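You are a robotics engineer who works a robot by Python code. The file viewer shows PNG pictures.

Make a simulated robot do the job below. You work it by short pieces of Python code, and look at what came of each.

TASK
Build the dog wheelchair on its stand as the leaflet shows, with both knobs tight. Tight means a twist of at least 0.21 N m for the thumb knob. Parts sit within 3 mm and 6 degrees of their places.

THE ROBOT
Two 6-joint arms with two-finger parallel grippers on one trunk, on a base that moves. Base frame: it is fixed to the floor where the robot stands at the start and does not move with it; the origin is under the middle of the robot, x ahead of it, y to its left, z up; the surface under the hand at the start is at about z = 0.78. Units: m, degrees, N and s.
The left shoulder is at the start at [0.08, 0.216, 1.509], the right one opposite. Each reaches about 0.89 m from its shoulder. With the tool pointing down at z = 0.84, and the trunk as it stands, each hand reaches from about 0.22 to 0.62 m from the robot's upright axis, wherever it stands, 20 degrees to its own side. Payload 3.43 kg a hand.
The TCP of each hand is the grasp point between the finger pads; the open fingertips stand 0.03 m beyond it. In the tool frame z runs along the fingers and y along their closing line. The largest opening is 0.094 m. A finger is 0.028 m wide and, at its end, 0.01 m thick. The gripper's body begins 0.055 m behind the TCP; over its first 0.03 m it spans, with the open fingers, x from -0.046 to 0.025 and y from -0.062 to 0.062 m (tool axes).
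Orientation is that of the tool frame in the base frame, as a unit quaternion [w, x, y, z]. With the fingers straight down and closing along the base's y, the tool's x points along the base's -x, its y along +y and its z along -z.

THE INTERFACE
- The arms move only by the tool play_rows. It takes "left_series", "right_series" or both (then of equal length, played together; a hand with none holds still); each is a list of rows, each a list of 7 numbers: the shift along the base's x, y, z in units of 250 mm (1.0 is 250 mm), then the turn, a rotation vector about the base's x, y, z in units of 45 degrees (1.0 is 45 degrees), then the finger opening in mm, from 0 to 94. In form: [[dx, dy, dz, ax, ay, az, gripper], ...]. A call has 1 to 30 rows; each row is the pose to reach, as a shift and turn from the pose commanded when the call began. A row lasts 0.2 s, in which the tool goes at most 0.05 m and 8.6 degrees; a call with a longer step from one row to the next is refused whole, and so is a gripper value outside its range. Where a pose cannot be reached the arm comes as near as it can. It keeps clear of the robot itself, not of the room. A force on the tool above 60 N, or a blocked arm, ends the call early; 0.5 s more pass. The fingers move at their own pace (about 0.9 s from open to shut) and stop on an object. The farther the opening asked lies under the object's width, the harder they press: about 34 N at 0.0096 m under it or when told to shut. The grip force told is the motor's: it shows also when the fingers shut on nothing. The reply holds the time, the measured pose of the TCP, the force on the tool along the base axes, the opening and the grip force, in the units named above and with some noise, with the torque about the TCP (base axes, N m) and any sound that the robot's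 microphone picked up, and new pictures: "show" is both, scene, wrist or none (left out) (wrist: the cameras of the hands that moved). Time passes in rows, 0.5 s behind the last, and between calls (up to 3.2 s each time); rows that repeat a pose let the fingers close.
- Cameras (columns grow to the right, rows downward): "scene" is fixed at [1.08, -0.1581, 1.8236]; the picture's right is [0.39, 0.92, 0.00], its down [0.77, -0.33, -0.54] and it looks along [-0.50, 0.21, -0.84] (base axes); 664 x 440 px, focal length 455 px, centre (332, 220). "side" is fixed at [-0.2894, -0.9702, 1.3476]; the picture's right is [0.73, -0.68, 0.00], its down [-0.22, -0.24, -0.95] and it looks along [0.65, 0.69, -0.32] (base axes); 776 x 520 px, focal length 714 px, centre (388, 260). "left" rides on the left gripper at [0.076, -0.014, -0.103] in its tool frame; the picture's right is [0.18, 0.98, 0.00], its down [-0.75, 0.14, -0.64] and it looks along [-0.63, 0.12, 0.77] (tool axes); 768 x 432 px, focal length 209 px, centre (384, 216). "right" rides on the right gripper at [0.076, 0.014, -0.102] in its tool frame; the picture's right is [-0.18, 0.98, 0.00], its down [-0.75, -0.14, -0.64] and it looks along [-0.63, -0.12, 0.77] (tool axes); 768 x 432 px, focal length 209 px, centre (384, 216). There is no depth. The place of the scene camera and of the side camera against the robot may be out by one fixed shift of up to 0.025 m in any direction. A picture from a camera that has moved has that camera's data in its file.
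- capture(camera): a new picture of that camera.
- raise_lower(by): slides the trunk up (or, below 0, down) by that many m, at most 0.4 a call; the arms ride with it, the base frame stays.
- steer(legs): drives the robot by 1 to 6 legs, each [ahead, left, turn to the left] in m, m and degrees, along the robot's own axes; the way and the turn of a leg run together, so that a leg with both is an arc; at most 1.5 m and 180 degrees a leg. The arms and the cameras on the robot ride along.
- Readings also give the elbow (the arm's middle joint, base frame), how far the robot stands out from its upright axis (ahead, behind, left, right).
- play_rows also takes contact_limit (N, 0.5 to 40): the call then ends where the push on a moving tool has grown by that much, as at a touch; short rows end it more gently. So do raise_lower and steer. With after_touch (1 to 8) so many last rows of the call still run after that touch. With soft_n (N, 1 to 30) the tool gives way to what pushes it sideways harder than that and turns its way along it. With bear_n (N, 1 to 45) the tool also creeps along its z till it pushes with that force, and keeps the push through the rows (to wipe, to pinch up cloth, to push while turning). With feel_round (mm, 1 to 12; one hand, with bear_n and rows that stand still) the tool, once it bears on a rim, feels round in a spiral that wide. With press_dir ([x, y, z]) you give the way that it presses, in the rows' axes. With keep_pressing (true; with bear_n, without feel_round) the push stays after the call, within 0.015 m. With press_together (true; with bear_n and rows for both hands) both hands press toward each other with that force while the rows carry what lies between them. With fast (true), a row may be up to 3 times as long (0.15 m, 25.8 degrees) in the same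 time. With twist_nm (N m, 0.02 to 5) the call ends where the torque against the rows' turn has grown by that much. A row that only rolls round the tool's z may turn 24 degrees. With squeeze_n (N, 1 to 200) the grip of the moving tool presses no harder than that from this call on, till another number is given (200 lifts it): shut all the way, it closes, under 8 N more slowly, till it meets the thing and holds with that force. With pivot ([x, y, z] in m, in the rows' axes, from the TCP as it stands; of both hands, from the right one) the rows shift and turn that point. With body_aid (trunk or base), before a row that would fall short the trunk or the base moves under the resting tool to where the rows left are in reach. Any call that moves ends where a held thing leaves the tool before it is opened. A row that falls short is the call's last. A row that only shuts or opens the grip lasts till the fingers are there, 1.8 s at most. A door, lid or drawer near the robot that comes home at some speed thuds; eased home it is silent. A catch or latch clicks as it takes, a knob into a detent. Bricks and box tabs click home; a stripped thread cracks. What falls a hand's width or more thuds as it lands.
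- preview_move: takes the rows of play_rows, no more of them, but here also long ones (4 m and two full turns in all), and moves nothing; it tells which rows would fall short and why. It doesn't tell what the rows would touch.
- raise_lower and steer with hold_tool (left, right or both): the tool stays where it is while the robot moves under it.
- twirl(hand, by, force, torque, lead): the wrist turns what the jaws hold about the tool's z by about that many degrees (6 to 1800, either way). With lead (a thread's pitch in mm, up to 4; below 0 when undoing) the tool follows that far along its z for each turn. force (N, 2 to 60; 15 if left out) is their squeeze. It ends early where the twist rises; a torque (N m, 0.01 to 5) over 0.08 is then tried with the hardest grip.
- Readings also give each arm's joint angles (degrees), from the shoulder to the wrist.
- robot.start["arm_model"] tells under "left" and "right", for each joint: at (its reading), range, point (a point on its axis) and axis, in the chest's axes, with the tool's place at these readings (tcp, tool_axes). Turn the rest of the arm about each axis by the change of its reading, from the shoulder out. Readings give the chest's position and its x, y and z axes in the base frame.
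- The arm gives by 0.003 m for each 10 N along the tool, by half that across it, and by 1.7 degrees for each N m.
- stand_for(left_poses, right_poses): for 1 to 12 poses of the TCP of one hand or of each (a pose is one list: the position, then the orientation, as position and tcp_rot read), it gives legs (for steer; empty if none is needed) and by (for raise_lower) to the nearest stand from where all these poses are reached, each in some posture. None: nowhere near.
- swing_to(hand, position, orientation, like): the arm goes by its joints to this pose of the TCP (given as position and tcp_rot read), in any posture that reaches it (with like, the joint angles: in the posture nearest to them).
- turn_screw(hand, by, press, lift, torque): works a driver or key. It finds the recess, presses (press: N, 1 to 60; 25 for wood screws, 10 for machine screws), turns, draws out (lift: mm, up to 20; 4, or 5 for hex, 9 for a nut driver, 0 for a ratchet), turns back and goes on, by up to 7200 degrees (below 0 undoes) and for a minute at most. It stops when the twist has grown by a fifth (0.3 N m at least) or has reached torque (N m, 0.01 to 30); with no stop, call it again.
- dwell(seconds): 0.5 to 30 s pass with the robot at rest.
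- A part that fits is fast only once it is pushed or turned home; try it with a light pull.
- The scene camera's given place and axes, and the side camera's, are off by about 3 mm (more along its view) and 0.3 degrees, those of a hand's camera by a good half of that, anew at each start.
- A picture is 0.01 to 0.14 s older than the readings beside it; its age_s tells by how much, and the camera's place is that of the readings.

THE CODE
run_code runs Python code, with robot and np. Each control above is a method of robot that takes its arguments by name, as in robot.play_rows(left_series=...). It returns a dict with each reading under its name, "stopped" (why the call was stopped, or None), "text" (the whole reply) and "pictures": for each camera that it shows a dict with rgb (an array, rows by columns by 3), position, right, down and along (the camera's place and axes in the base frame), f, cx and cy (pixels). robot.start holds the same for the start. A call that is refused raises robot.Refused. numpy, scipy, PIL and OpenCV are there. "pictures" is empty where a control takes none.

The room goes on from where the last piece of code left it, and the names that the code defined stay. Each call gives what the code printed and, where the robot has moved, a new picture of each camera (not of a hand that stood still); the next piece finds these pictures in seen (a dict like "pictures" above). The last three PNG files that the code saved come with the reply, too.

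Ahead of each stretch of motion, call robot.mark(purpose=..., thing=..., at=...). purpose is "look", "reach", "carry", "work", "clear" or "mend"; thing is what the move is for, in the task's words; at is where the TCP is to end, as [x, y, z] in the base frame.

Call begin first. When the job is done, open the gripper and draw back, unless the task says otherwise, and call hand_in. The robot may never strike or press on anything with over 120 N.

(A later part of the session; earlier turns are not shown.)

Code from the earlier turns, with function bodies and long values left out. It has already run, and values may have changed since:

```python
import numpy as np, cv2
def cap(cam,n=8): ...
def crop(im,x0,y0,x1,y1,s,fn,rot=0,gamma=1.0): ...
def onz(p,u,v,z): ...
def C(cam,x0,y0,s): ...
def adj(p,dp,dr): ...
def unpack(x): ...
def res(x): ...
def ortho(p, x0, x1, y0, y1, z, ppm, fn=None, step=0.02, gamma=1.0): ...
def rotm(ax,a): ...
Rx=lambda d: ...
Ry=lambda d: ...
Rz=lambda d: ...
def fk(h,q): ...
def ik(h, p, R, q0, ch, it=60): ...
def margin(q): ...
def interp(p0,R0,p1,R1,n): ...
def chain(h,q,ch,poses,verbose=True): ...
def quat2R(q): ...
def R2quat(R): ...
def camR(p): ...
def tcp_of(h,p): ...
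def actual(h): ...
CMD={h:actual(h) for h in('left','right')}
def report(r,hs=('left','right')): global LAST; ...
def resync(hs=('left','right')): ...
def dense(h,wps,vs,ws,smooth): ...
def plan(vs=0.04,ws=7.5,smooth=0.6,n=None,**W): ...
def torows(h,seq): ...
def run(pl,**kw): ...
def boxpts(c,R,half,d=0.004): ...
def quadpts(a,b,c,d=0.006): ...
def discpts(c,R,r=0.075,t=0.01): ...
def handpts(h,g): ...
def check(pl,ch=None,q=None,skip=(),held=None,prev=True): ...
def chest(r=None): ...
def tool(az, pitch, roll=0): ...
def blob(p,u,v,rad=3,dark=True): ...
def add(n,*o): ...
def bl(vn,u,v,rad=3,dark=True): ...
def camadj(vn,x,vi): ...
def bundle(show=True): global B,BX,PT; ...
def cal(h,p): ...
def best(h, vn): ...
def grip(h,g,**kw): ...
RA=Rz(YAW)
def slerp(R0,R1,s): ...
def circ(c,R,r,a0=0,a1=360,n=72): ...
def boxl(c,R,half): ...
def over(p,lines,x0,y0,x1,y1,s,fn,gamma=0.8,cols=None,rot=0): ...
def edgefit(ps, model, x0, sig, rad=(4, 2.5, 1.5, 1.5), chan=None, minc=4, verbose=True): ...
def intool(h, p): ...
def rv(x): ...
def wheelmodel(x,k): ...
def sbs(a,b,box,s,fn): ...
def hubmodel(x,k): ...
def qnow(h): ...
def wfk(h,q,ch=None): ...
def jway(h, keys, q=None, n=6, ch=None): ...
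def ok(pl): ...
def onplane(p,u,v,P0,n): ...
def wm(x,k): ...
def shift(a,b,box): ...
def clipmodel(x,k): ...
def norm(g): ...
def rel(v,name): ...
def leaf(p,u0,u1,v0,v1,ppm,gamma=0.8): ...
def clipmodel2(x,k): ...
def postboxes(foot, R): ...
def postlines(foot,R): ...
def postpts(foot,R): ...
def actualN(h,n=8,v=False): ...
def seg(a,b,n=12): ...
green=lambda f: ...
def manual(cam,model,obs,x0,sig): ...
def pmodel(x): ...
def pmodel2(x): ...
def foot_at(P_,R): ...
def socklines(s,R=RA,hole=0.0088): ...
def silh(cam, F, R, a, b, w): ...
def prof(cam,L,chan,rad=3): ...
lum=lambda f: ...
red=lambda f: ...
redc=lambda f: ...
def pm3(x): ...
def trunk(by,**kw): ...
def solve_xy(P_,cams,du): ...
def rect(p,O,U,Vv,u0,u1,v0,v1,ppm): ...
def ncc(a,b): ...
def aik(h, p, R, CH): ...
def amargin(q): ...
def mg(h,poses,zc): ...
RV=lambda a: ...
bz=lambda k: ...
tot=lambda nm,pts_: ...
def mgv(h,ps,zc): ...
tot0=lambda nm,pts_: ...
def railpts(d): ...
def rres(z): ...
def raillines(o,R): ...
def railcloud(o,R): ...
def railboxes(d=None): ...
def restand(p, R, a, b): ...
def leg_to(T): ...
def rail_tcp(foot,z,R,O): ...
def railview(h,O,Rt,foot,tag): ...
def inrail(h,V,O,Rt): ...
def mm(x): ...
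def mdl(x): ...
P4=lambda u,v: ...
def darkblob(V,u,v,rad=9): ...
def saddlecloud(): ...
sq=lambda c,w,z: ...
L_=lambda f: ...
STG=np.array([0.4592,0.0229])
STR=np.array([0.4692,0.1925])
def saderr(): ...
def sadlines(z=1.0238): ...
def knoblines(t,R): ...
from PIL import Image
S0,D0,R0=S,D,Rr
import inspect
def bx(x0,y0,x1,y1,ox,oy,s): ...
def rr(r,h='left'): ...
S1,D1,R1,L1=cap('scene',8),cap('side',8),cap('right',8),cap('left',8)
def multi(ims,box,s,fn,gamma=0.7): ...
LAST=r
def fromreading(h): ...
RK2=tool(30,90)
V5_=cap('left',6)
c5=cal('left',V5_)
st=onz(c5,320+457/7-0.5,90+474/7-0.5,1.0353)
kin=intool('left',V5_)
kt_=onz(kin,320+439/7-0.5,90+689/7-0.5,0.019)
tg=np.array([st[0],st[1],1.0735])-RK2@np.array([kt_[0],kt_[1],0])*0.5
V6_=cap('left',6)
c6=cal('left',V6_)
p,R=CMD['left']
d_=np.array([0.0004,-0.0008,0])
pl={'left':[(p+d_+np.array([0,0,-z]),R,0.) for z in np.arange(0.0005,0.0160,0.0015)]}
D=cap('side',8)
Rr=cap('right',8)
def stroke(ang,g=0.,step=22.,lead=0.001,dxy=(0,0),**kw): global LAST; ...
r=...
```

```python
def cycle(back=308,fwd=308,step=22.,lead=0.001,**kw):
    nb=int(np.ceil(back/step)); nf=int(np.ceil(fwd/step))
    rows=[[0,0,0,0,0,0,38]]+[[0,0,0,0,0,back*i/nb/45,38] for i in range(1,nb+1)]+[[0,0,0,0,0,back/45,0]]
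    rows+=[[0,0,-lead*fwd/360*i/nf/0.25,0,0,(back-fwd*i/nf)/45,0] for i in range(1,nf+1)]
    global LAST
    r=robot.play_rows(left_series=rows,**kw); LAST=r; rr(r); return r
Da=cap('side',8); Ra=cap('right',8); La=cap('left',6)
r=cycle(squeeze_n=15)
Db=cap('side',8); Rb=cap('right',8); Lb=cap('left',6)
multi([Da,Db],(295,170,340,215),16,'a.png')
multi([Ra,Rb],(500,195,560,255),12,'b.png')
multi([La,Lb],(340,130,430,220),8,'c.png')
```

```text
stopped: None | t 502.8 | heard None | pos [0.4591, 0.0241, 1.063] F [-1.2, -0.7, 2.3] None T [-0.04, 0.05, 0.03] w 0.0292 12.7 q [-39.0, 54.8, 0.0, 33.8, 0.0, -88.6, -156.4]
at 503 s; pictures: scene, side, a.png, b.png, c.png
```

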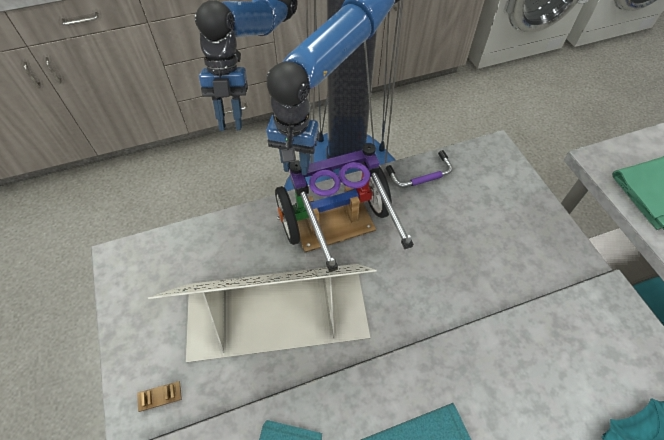

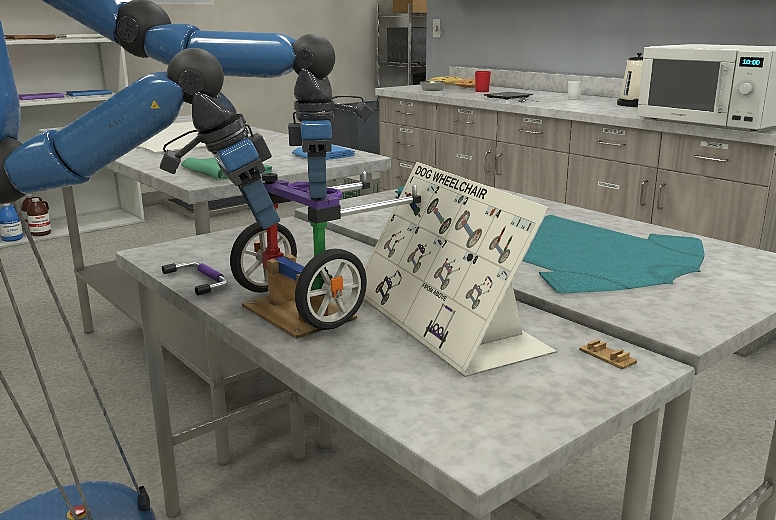

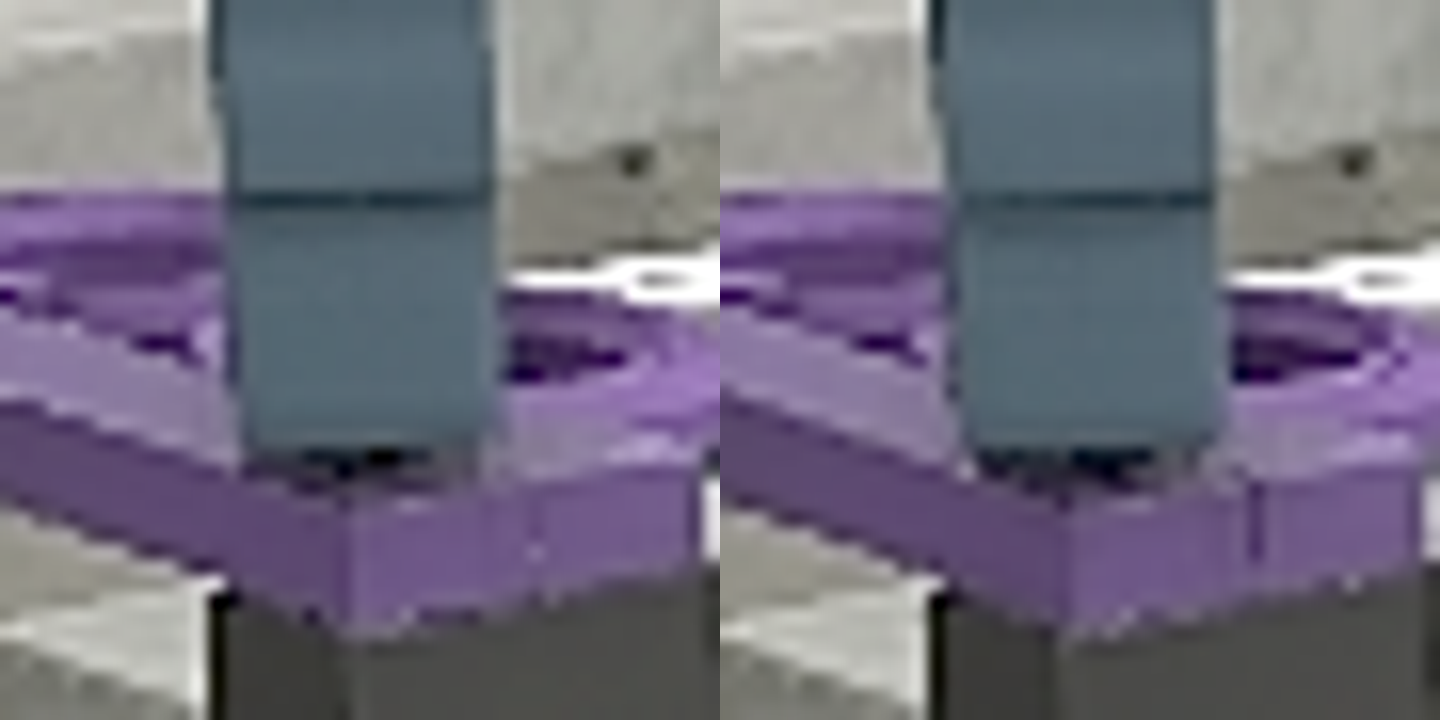

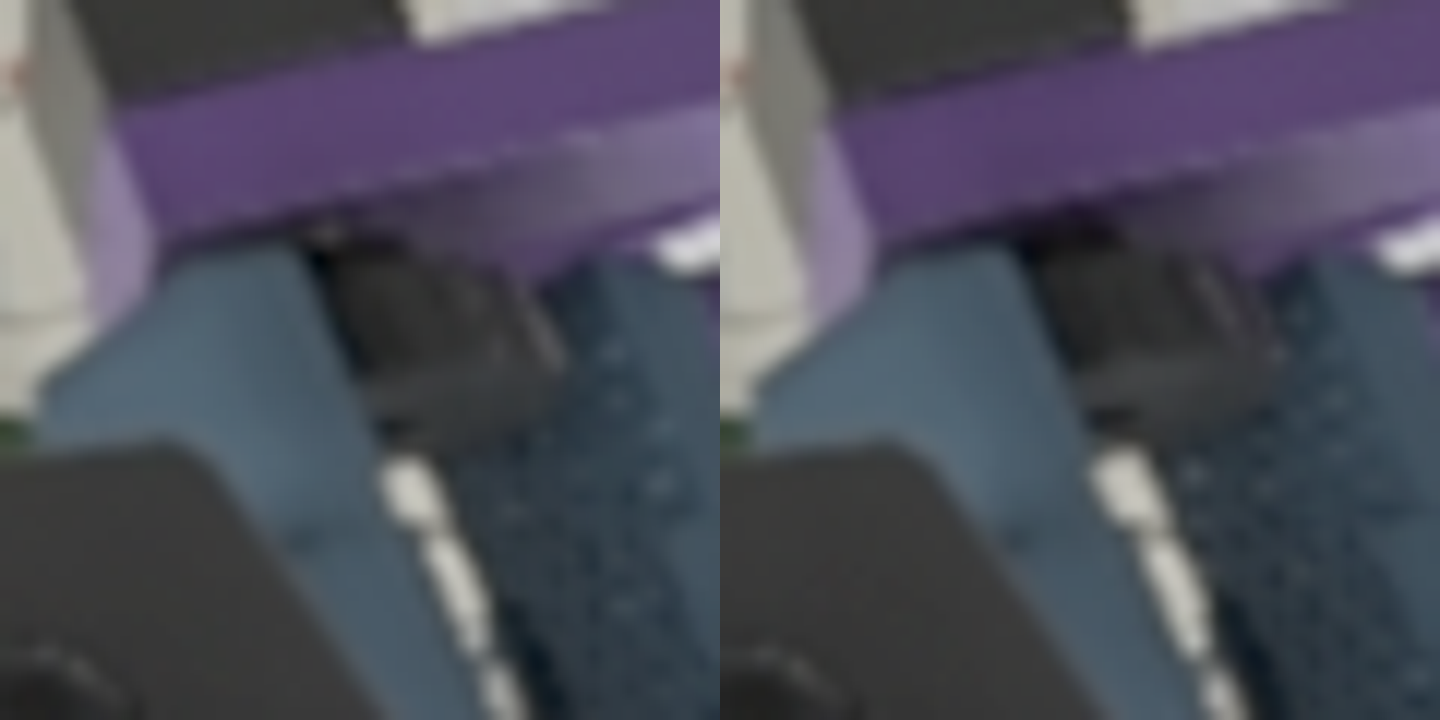

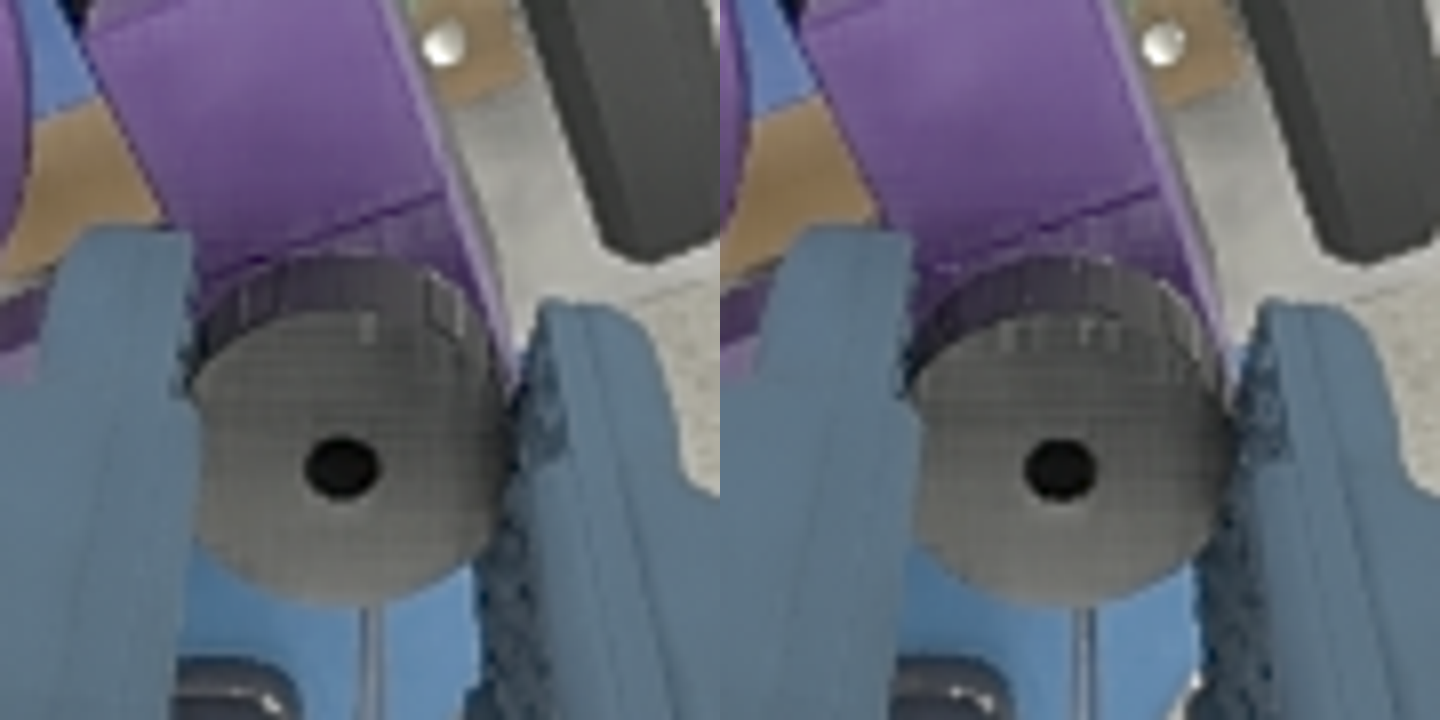

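```python
r=cycle(squeeze_n=15)
if r['stopped'] is None and r.get('heard') is None: r=cycle(squeeze_n=15)
Dc=cap('side',8); Rc_=cap('right',8); Lc_=cap('left',6)
multi([Da,Dc],(295,170,340,215),16,'a.png')
multi([Ra,Rc_],(500,195,560,255),12,'b.png')
multi([La,Lc_],(340,130,430,220),8,'c.png')
```

```text
stopped: None | t 510.5 | heard None | pos [0.4595, 0.0246, 1.0601] F [-1.3, 0.2, -0.3] None T [-0.07, 0.08, -0.03] w 0.0287 12.7 q [-38.9, 55.1, 0.0, 33.1, 0.1, -88.2, -156.8]
stopped: None | t 518.5 | heard None | pos [0.4595, 0.0232, 1.0606] F [-1.1, -1.2, 3.1] None T [0.01, 0.06, 0.1] w 0.0287 13.0 q [-39.0, 54.2, 0.0, 34.8, -0.1, -88.7, -156.5]
at 518 s; pictures: scene, side, a.png, b.png, c.png
```

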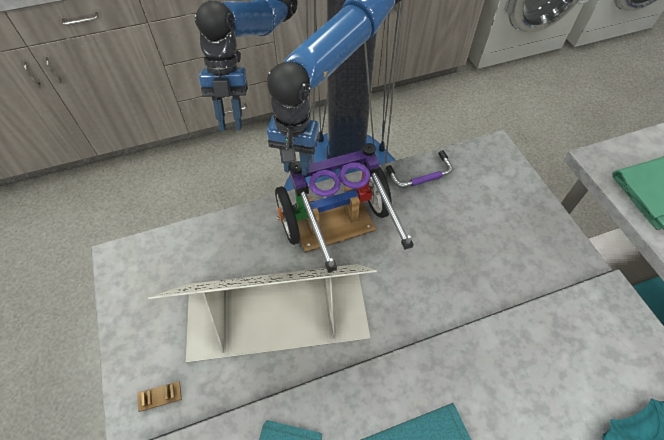

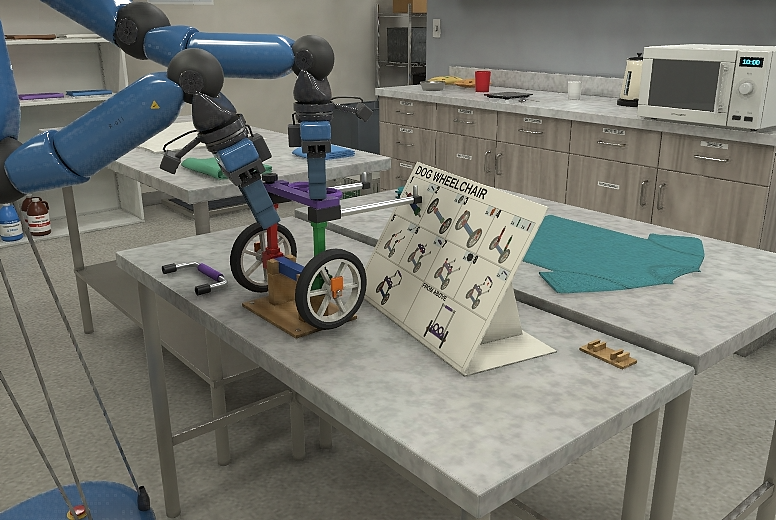

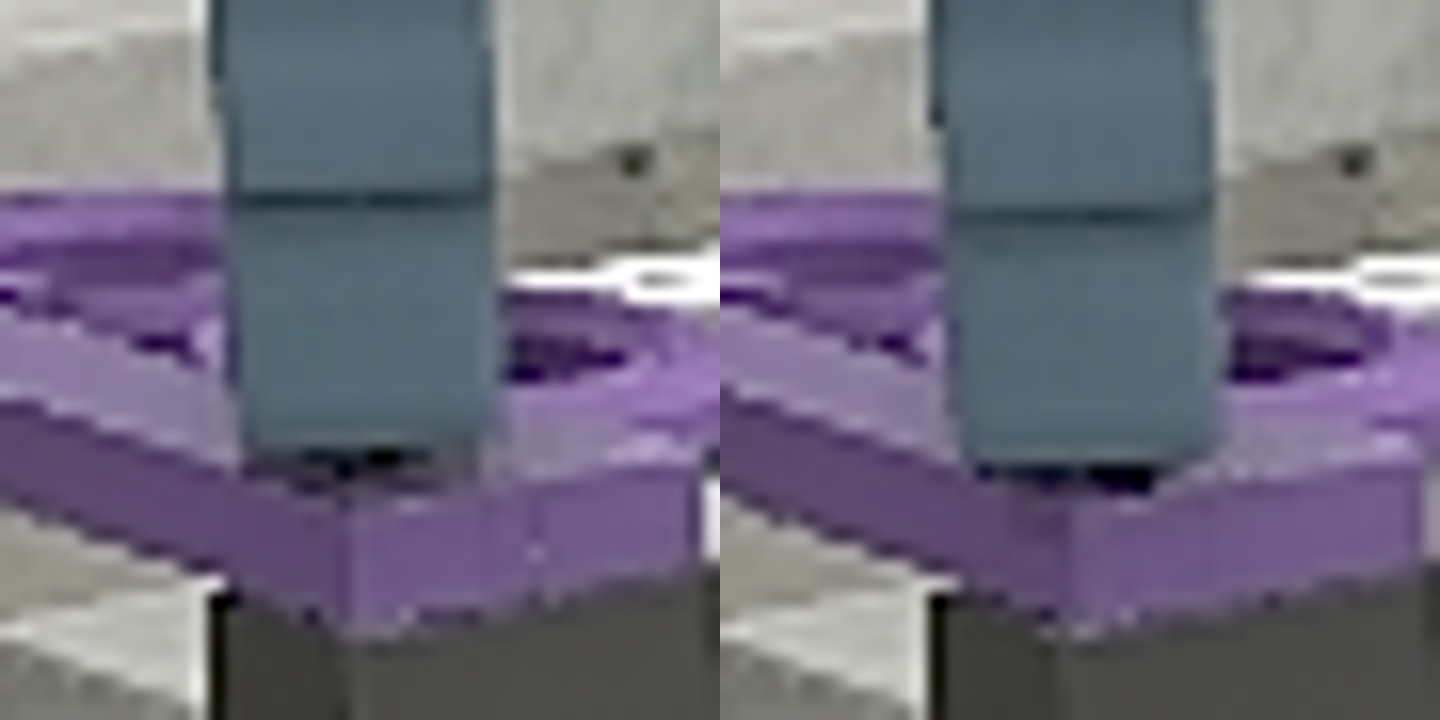

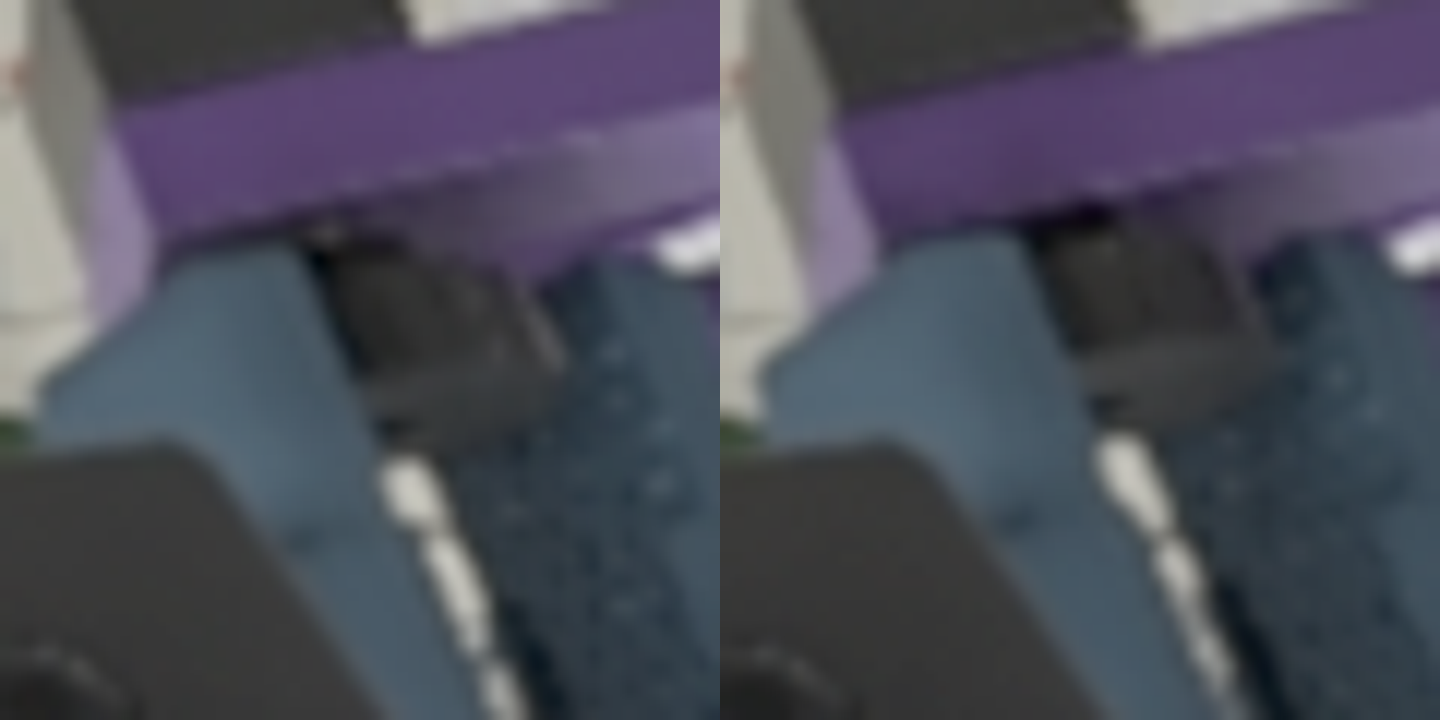

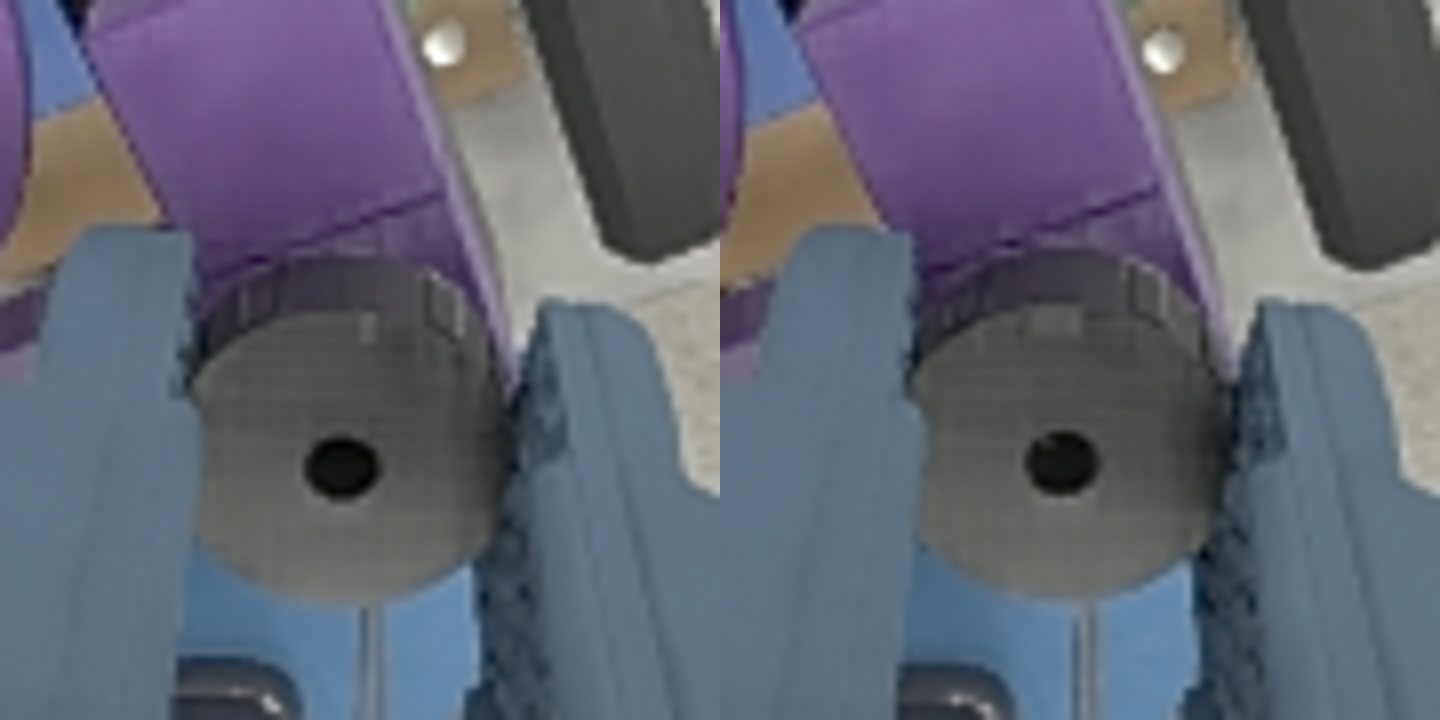

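```python
Sc=cap('scene',16); Dc=cap('side',16)
multi([D0,D1,Dc],(345,165,430,215),6.2,'a.png',gamma=0.9)
multi([S0,S1,Sc],(320,228,420,275),5.3,'b.png',gamma=0.9)
cS=cal('scene',Sc); cD=cal('side',Dc)
oR_=np.array([STG[0],STG[1],0.9833]); oL_=np.array([STR[0],STR[1],0.9833])
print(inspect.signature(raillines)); 
for b in railboxes(np.zeros(3),np.eye(3)): print(b[0],b[2])
RLs=raillines(oR_,RA)+raillines(oL_,RA)
over(cD,RLs,340,165,430,215,16,'c.png')
```

```text
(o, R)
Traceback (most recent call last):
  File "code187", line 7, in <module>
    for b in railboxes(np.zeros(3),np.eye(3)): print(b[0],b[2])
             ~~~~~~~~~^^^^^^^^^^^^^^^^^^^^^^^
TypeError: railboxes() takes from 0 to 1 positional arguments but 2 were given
at 518 s; pictures: a.png, b.png
```

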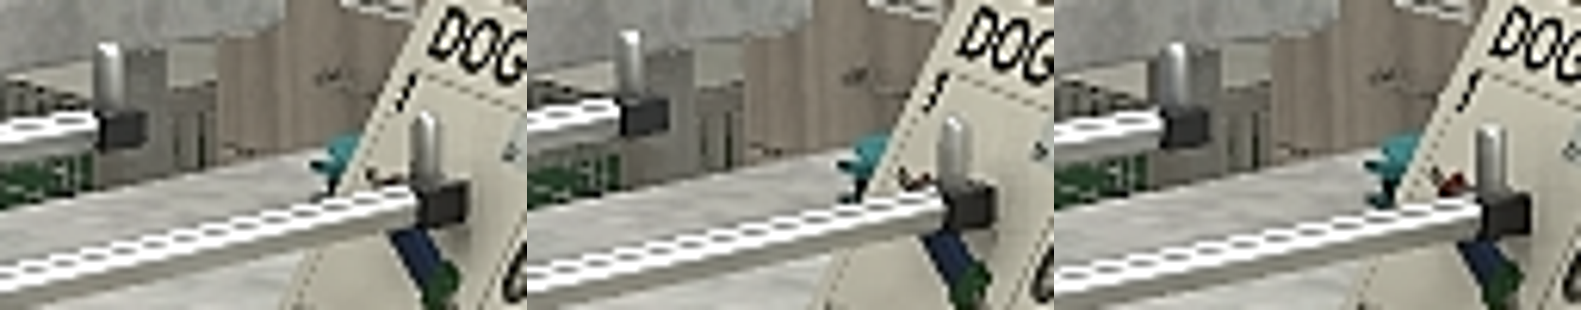

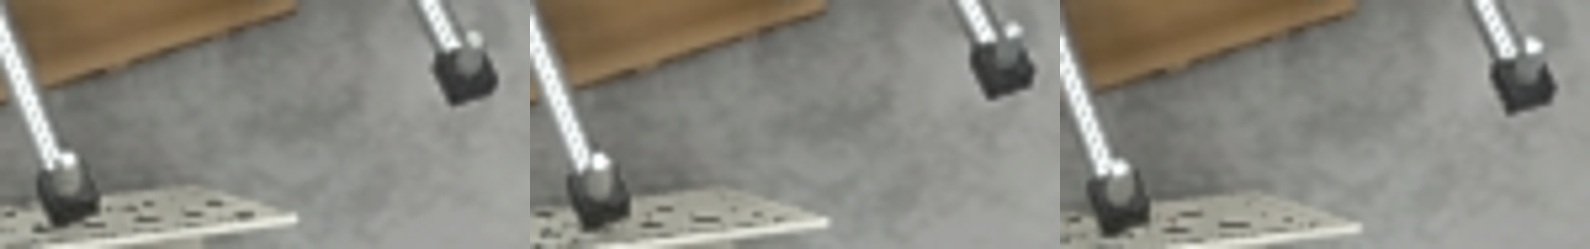

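```python
back=300; nb=14
rows=[[0,0,0,0,0,0,38]]+[[0,0,0,0,0,back*i/nb/45,38] for i in range(1,nb+1)]+[[0,0,0,0,0,back/45,0]]
r=robot.play_rows(left_series=rows,squeeze_n=28); LAST=r; rr(r)
r=stroke(290,step=10.,twist_nm=0.24)
```

```text
stopped: None | t 523.5 | heard None | pos [0.459, 0.0237, 1.059] F [-0.9, 0.5, -0.2] None T [0.03, -0.01, -0.02] w 0.0283 26.2 q [-38.9, 54.5, 0.0, 33.9, 0.0, -88.3, 143.6]
stopped: None | t 531.0 | heard None | pos [0.4589, 0.0237, 1.0598] F [0.9, 0.2, 0.0] None T [-0.03, -0.06, 0.16] w 0.0283 25.8 q [-38.9, 54.4, 0.0, 34.2, 0.0, -88.4, -146.1]
at 531 s; pictures: scene, left, side
```

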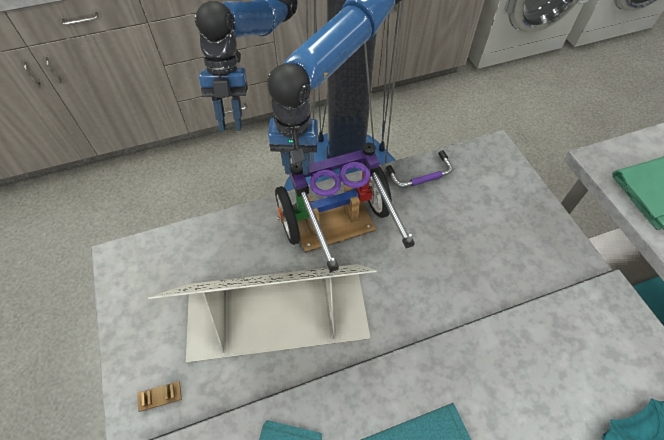

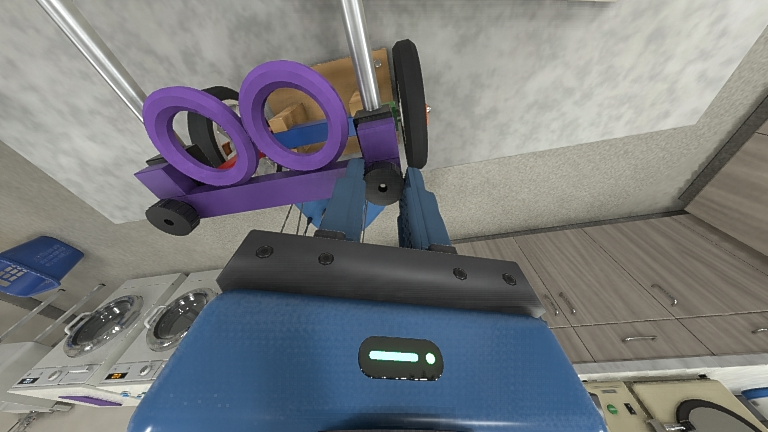

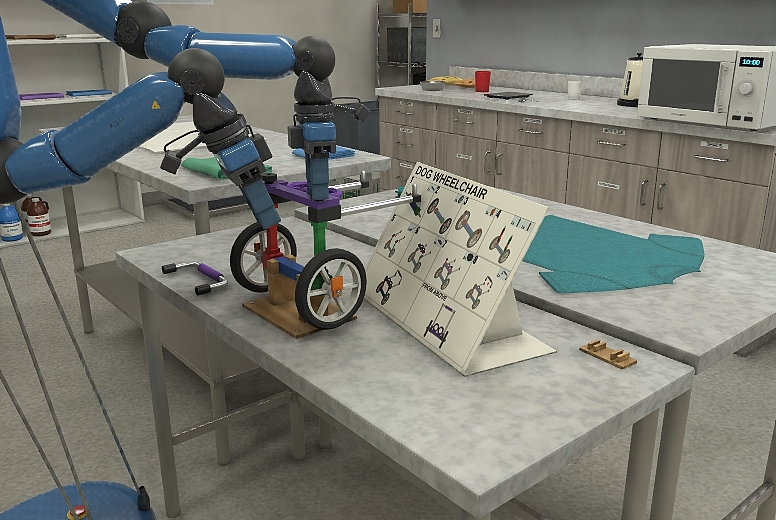

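```python
back=132; nb=6
rows=[[0,0,0,0,0,0,38]]+[[0,0,0,0,0,back*i/nb/45,38] for i in range(1,nb+1)]+[[0,0,0,0,0,back/45,0]]
r=robot.play_rows(left_series=rows,squeeze_n=200); LAST=r; rr(r)
r=stroke(56,step=4.,twist_nm=0.36)
```

```text
stopped: None | t 534.1 | heard pop | pos [0.4581, 0.0231, 1.0601] F [0.1, -0.2, 0.7] None T [-0.02, 0.01, -0.02] w 0.0287 33.9 q [-39.0, 54.3, 0.0, 34.4, 0.0, -88.7, -14.3]
    heard: pop
stopped: None | t 537.4 | heard None | pos [0.4586, 0.023, 1.06] F [0.6, 0.8, 1.2] None T [-0.05, -0.06, 0.24] w 0.0287 34.2 q [-38.9, 54.4, 0.0, 34.2, 0.0, -88.5, -70.0]
at 537 s; pictures: scene, left, side
```

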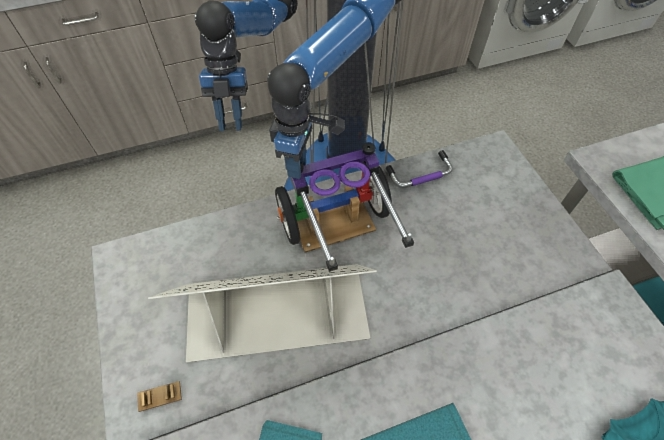

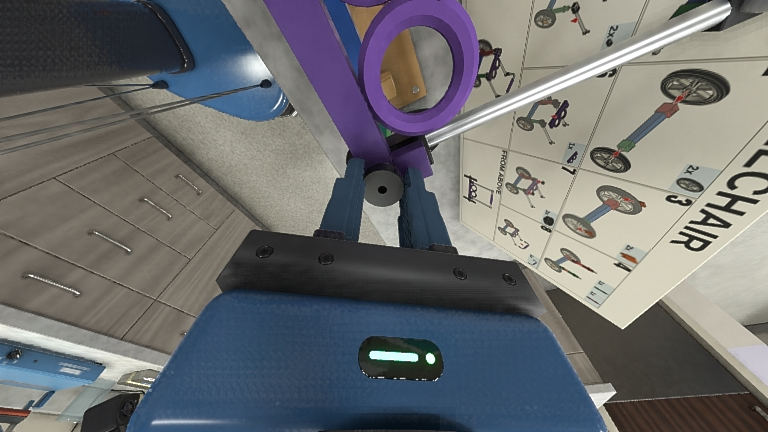

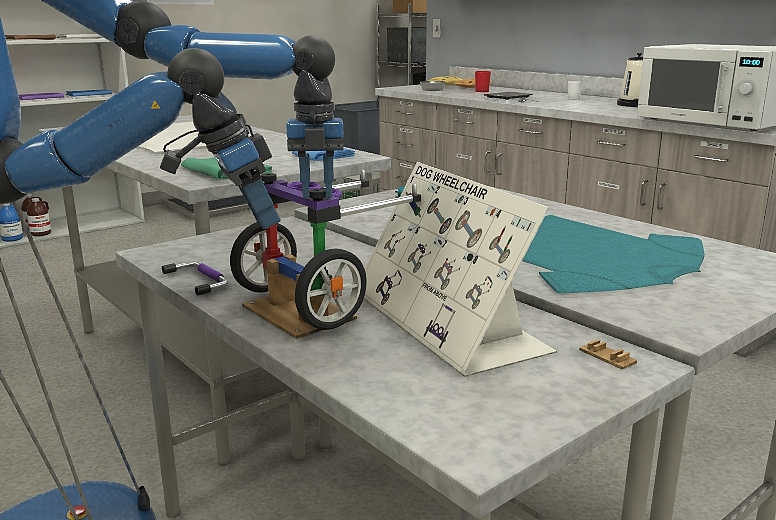

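```python
r=stroke(26,step=2.6,twist_nm=0.25,lead=0.0)
```

```text
stopped: None | t 539.6 | heard None | pos [0.4589, 0.0237, 1.0608] F [0.5, -0.5, 2.1] None T [-0.02, -0.06, 0.29] w 0.0287 34.2 q [-39.1, 54.4, 0.0, 34.3, -0.2, -88.5, -95.6]
at 540 s; pictures: scene, left, side
```

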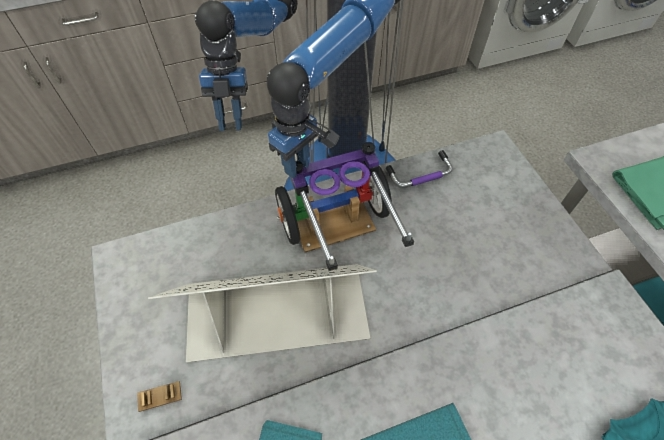

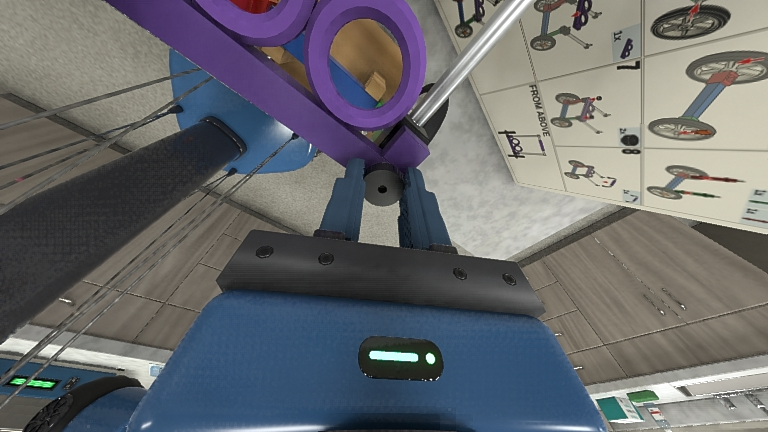

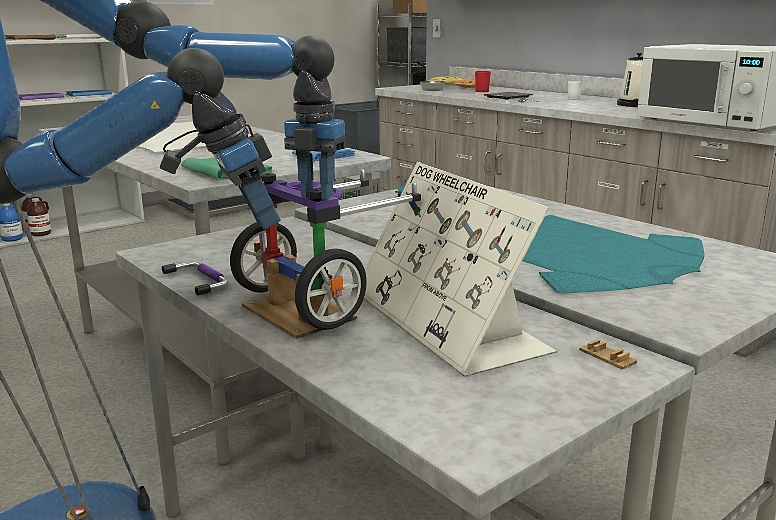

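```python
r=stroke(16,step=2.6,twist_nm=0.25,lead=0.0)
robot.mark(purpose='clear',thing='thumb knob',at=[0.459,0.0235,1.0605])
r=robot.play_rows(left_series=[[0,0,0,0,0,0,46]]); LAST=r; rr(r)
K2L=cap('left',8); Sd=cap('scene',16); Dd=cap('side',16)
print(actual('left'))
Image.fromarray(K2L['rgb']).resize((1536,864),Image.LANCZOS).save('a.png')
crop(Sd,375,140,465,200,14,'b.png',gamma=0.8)
crop(Dd,150,250,240,305,14,'c.png',gamma=0.8)
```

```text
stopped: None | t 541.4 | heard None | pos [0.4593, 0.0236, 1.0607] F [1.6, -2.4, 1.9] None T [-0.08, -0.1, 0.26] w 0.0281 33.7 q [-39.0, 54.3, 0.0, 34.4, 0.1, -88.6, -111.9]
stopped: None | t 542.2 | heard None | pos [0.4582, 0.025, 1.0599] F [0.1, 0.7, 0.0] [0.58, -1.25, 0.62] T [0.01, -0.01, -0.01] w 0.0461 0.0 q [-39.1, 54.6, 0.0, 33.8, -0.3, -88.6, -112.3]
(array([0.457 , 0.0261, 1.0585]), array([[ 0.988 ,  0.1543,  0.0029],
       [ 0.1543, -0.988 ,  0.0076],
       [ 0.004 , -0.007 , -1.    ]]))
at 542 s; pictures: scene, left, side, a.png, b.png, c.png
```

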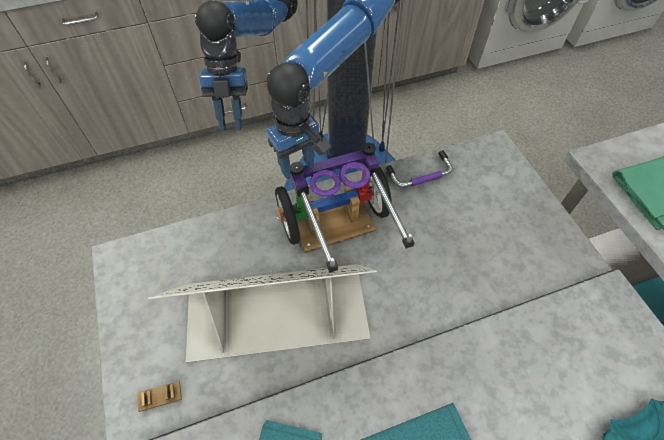

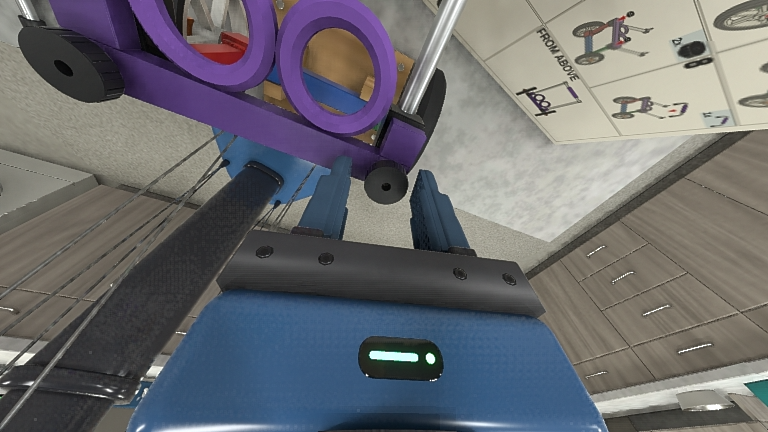

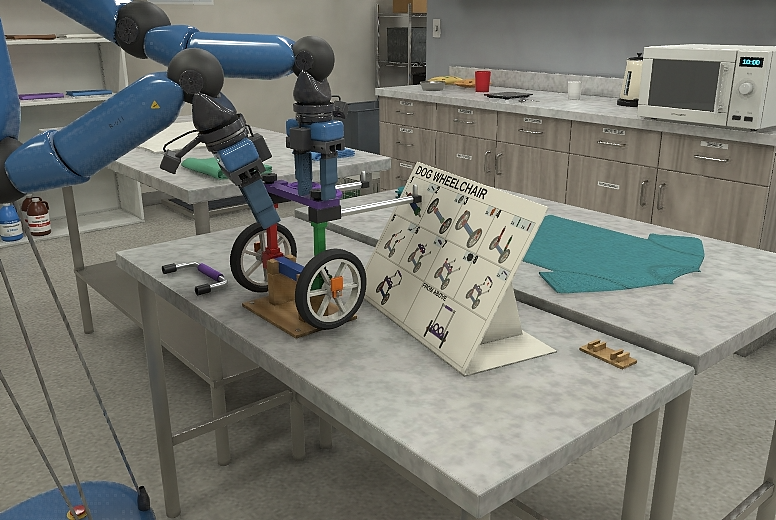

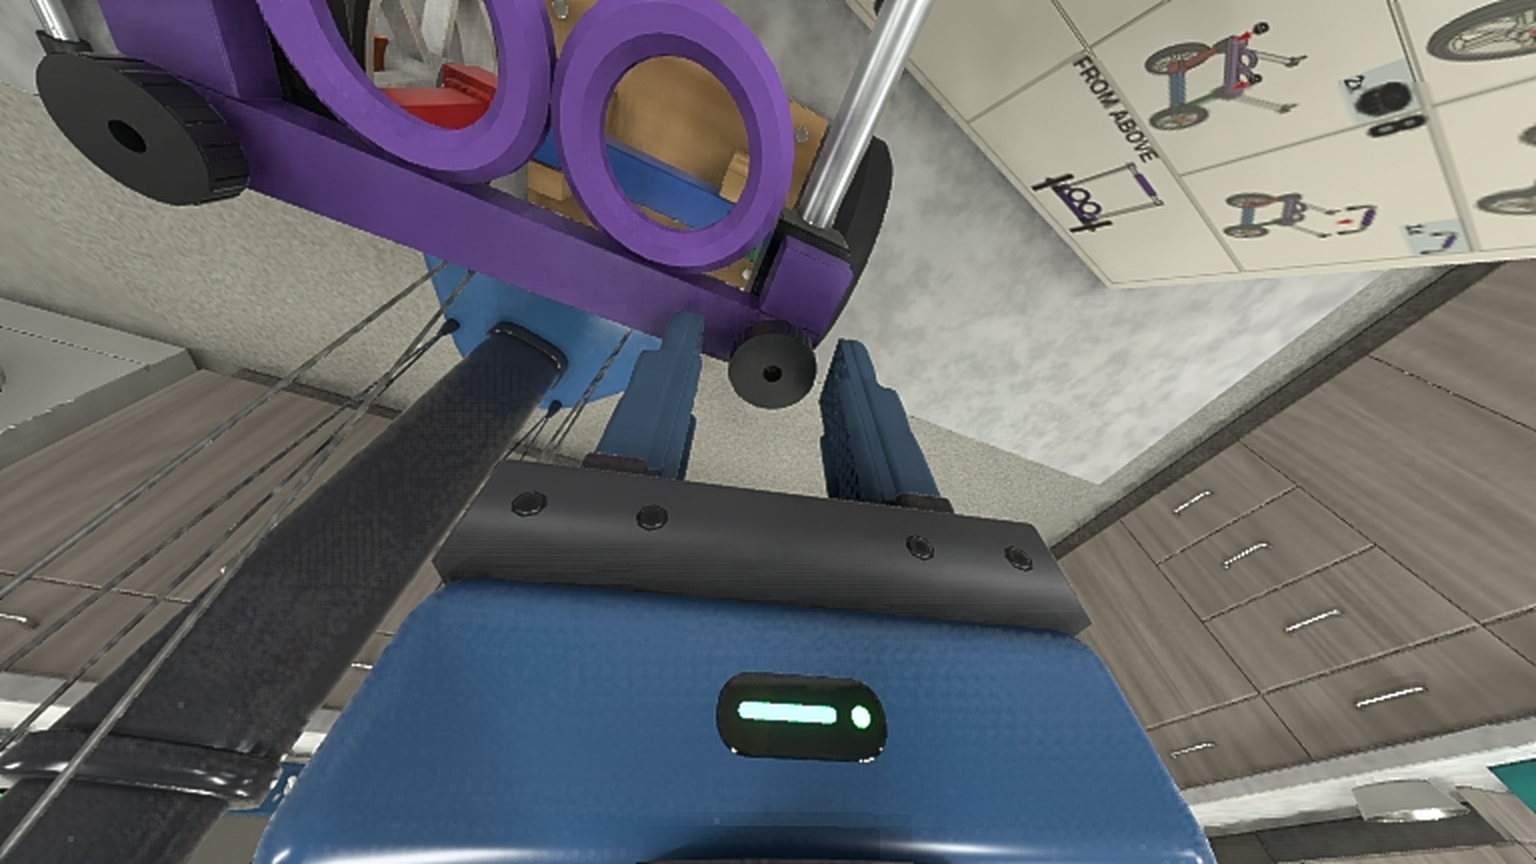

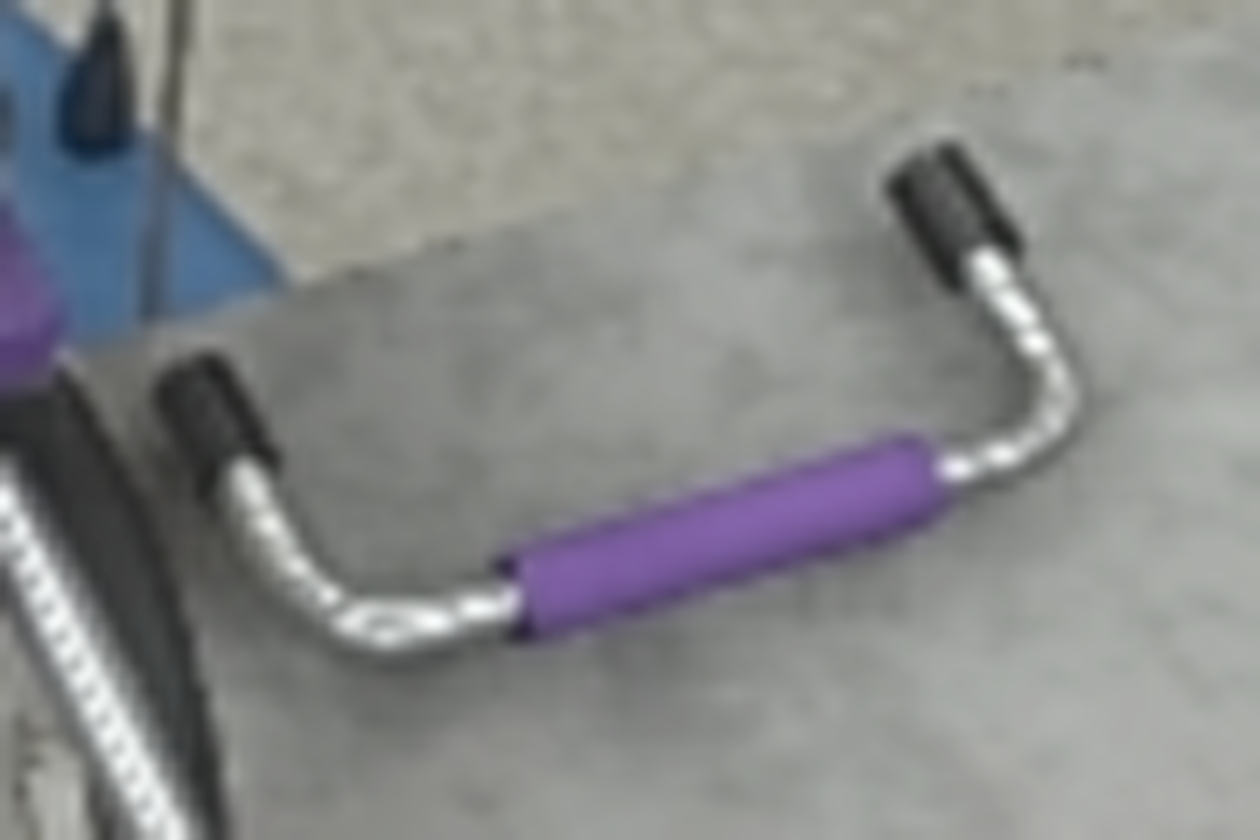

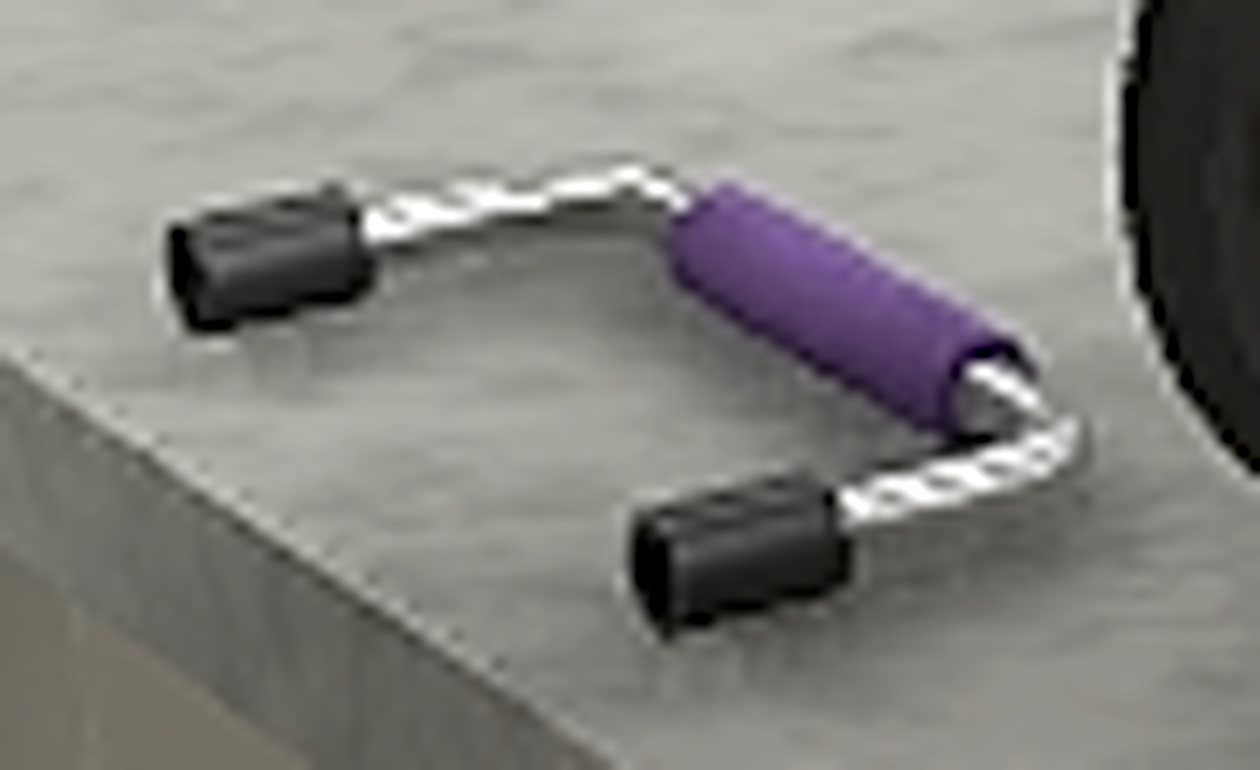

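```python
cK=cal('left',K2L); tK,RK_=actual('left')
kk=onz(intool('left',K2L),*darkblob(K2L,385.5,186.5,3)[:2],0.0185); dW=RK_@np.array([kk[0],kk[1],0]); print(kk,dW)
robot.mark(purpose='work',thing='thumb knob',at=[0.459,0.0235,1.0605])
d_=dW*0.7
r=robot.play_rows(left_series=[[d_[0]/0.25,d_[1]/0.25,0,0,0,0,38],[d_[0]/0.25,d_[1]/0.25,0,0,0,0,0]]); LAST=r; rr(r)
r=stroke(32,step=2.0,twist_nm=0.34,lead=0.0)
```

```text
[0.0007 0.0015 0.0185] [ 0.0009 -0.0014 -0.    ]
stopped: None | t 543.0 | heard snap, snap | pos [0.4592, 0.0221, 1.061] F [-1.3, -0.2, 0.8] None T [-0.07, 0.03, 0.05] w 0.0281 34.5 q [-39.0, 55.4, 0.0, 32.1, -0.2, -87.8, -112.3]
    heard: snap, snap
stopped: stopped in row 4 (left hand): the torque grew by the amount asked; the commanded pose is now the measured one | t 544.5 | heard None | pos [0.4592, 0.0223, 1.061] F [-0.4, 0.5, 1.2] None T [0.0, 0.0, 0.0] w 0.0281 34.2 q [-39.0, 55.5, 0.0, 32.0, -0.2, -87.6, -117.5]
at 545 s; pictures: scene, left, side
```

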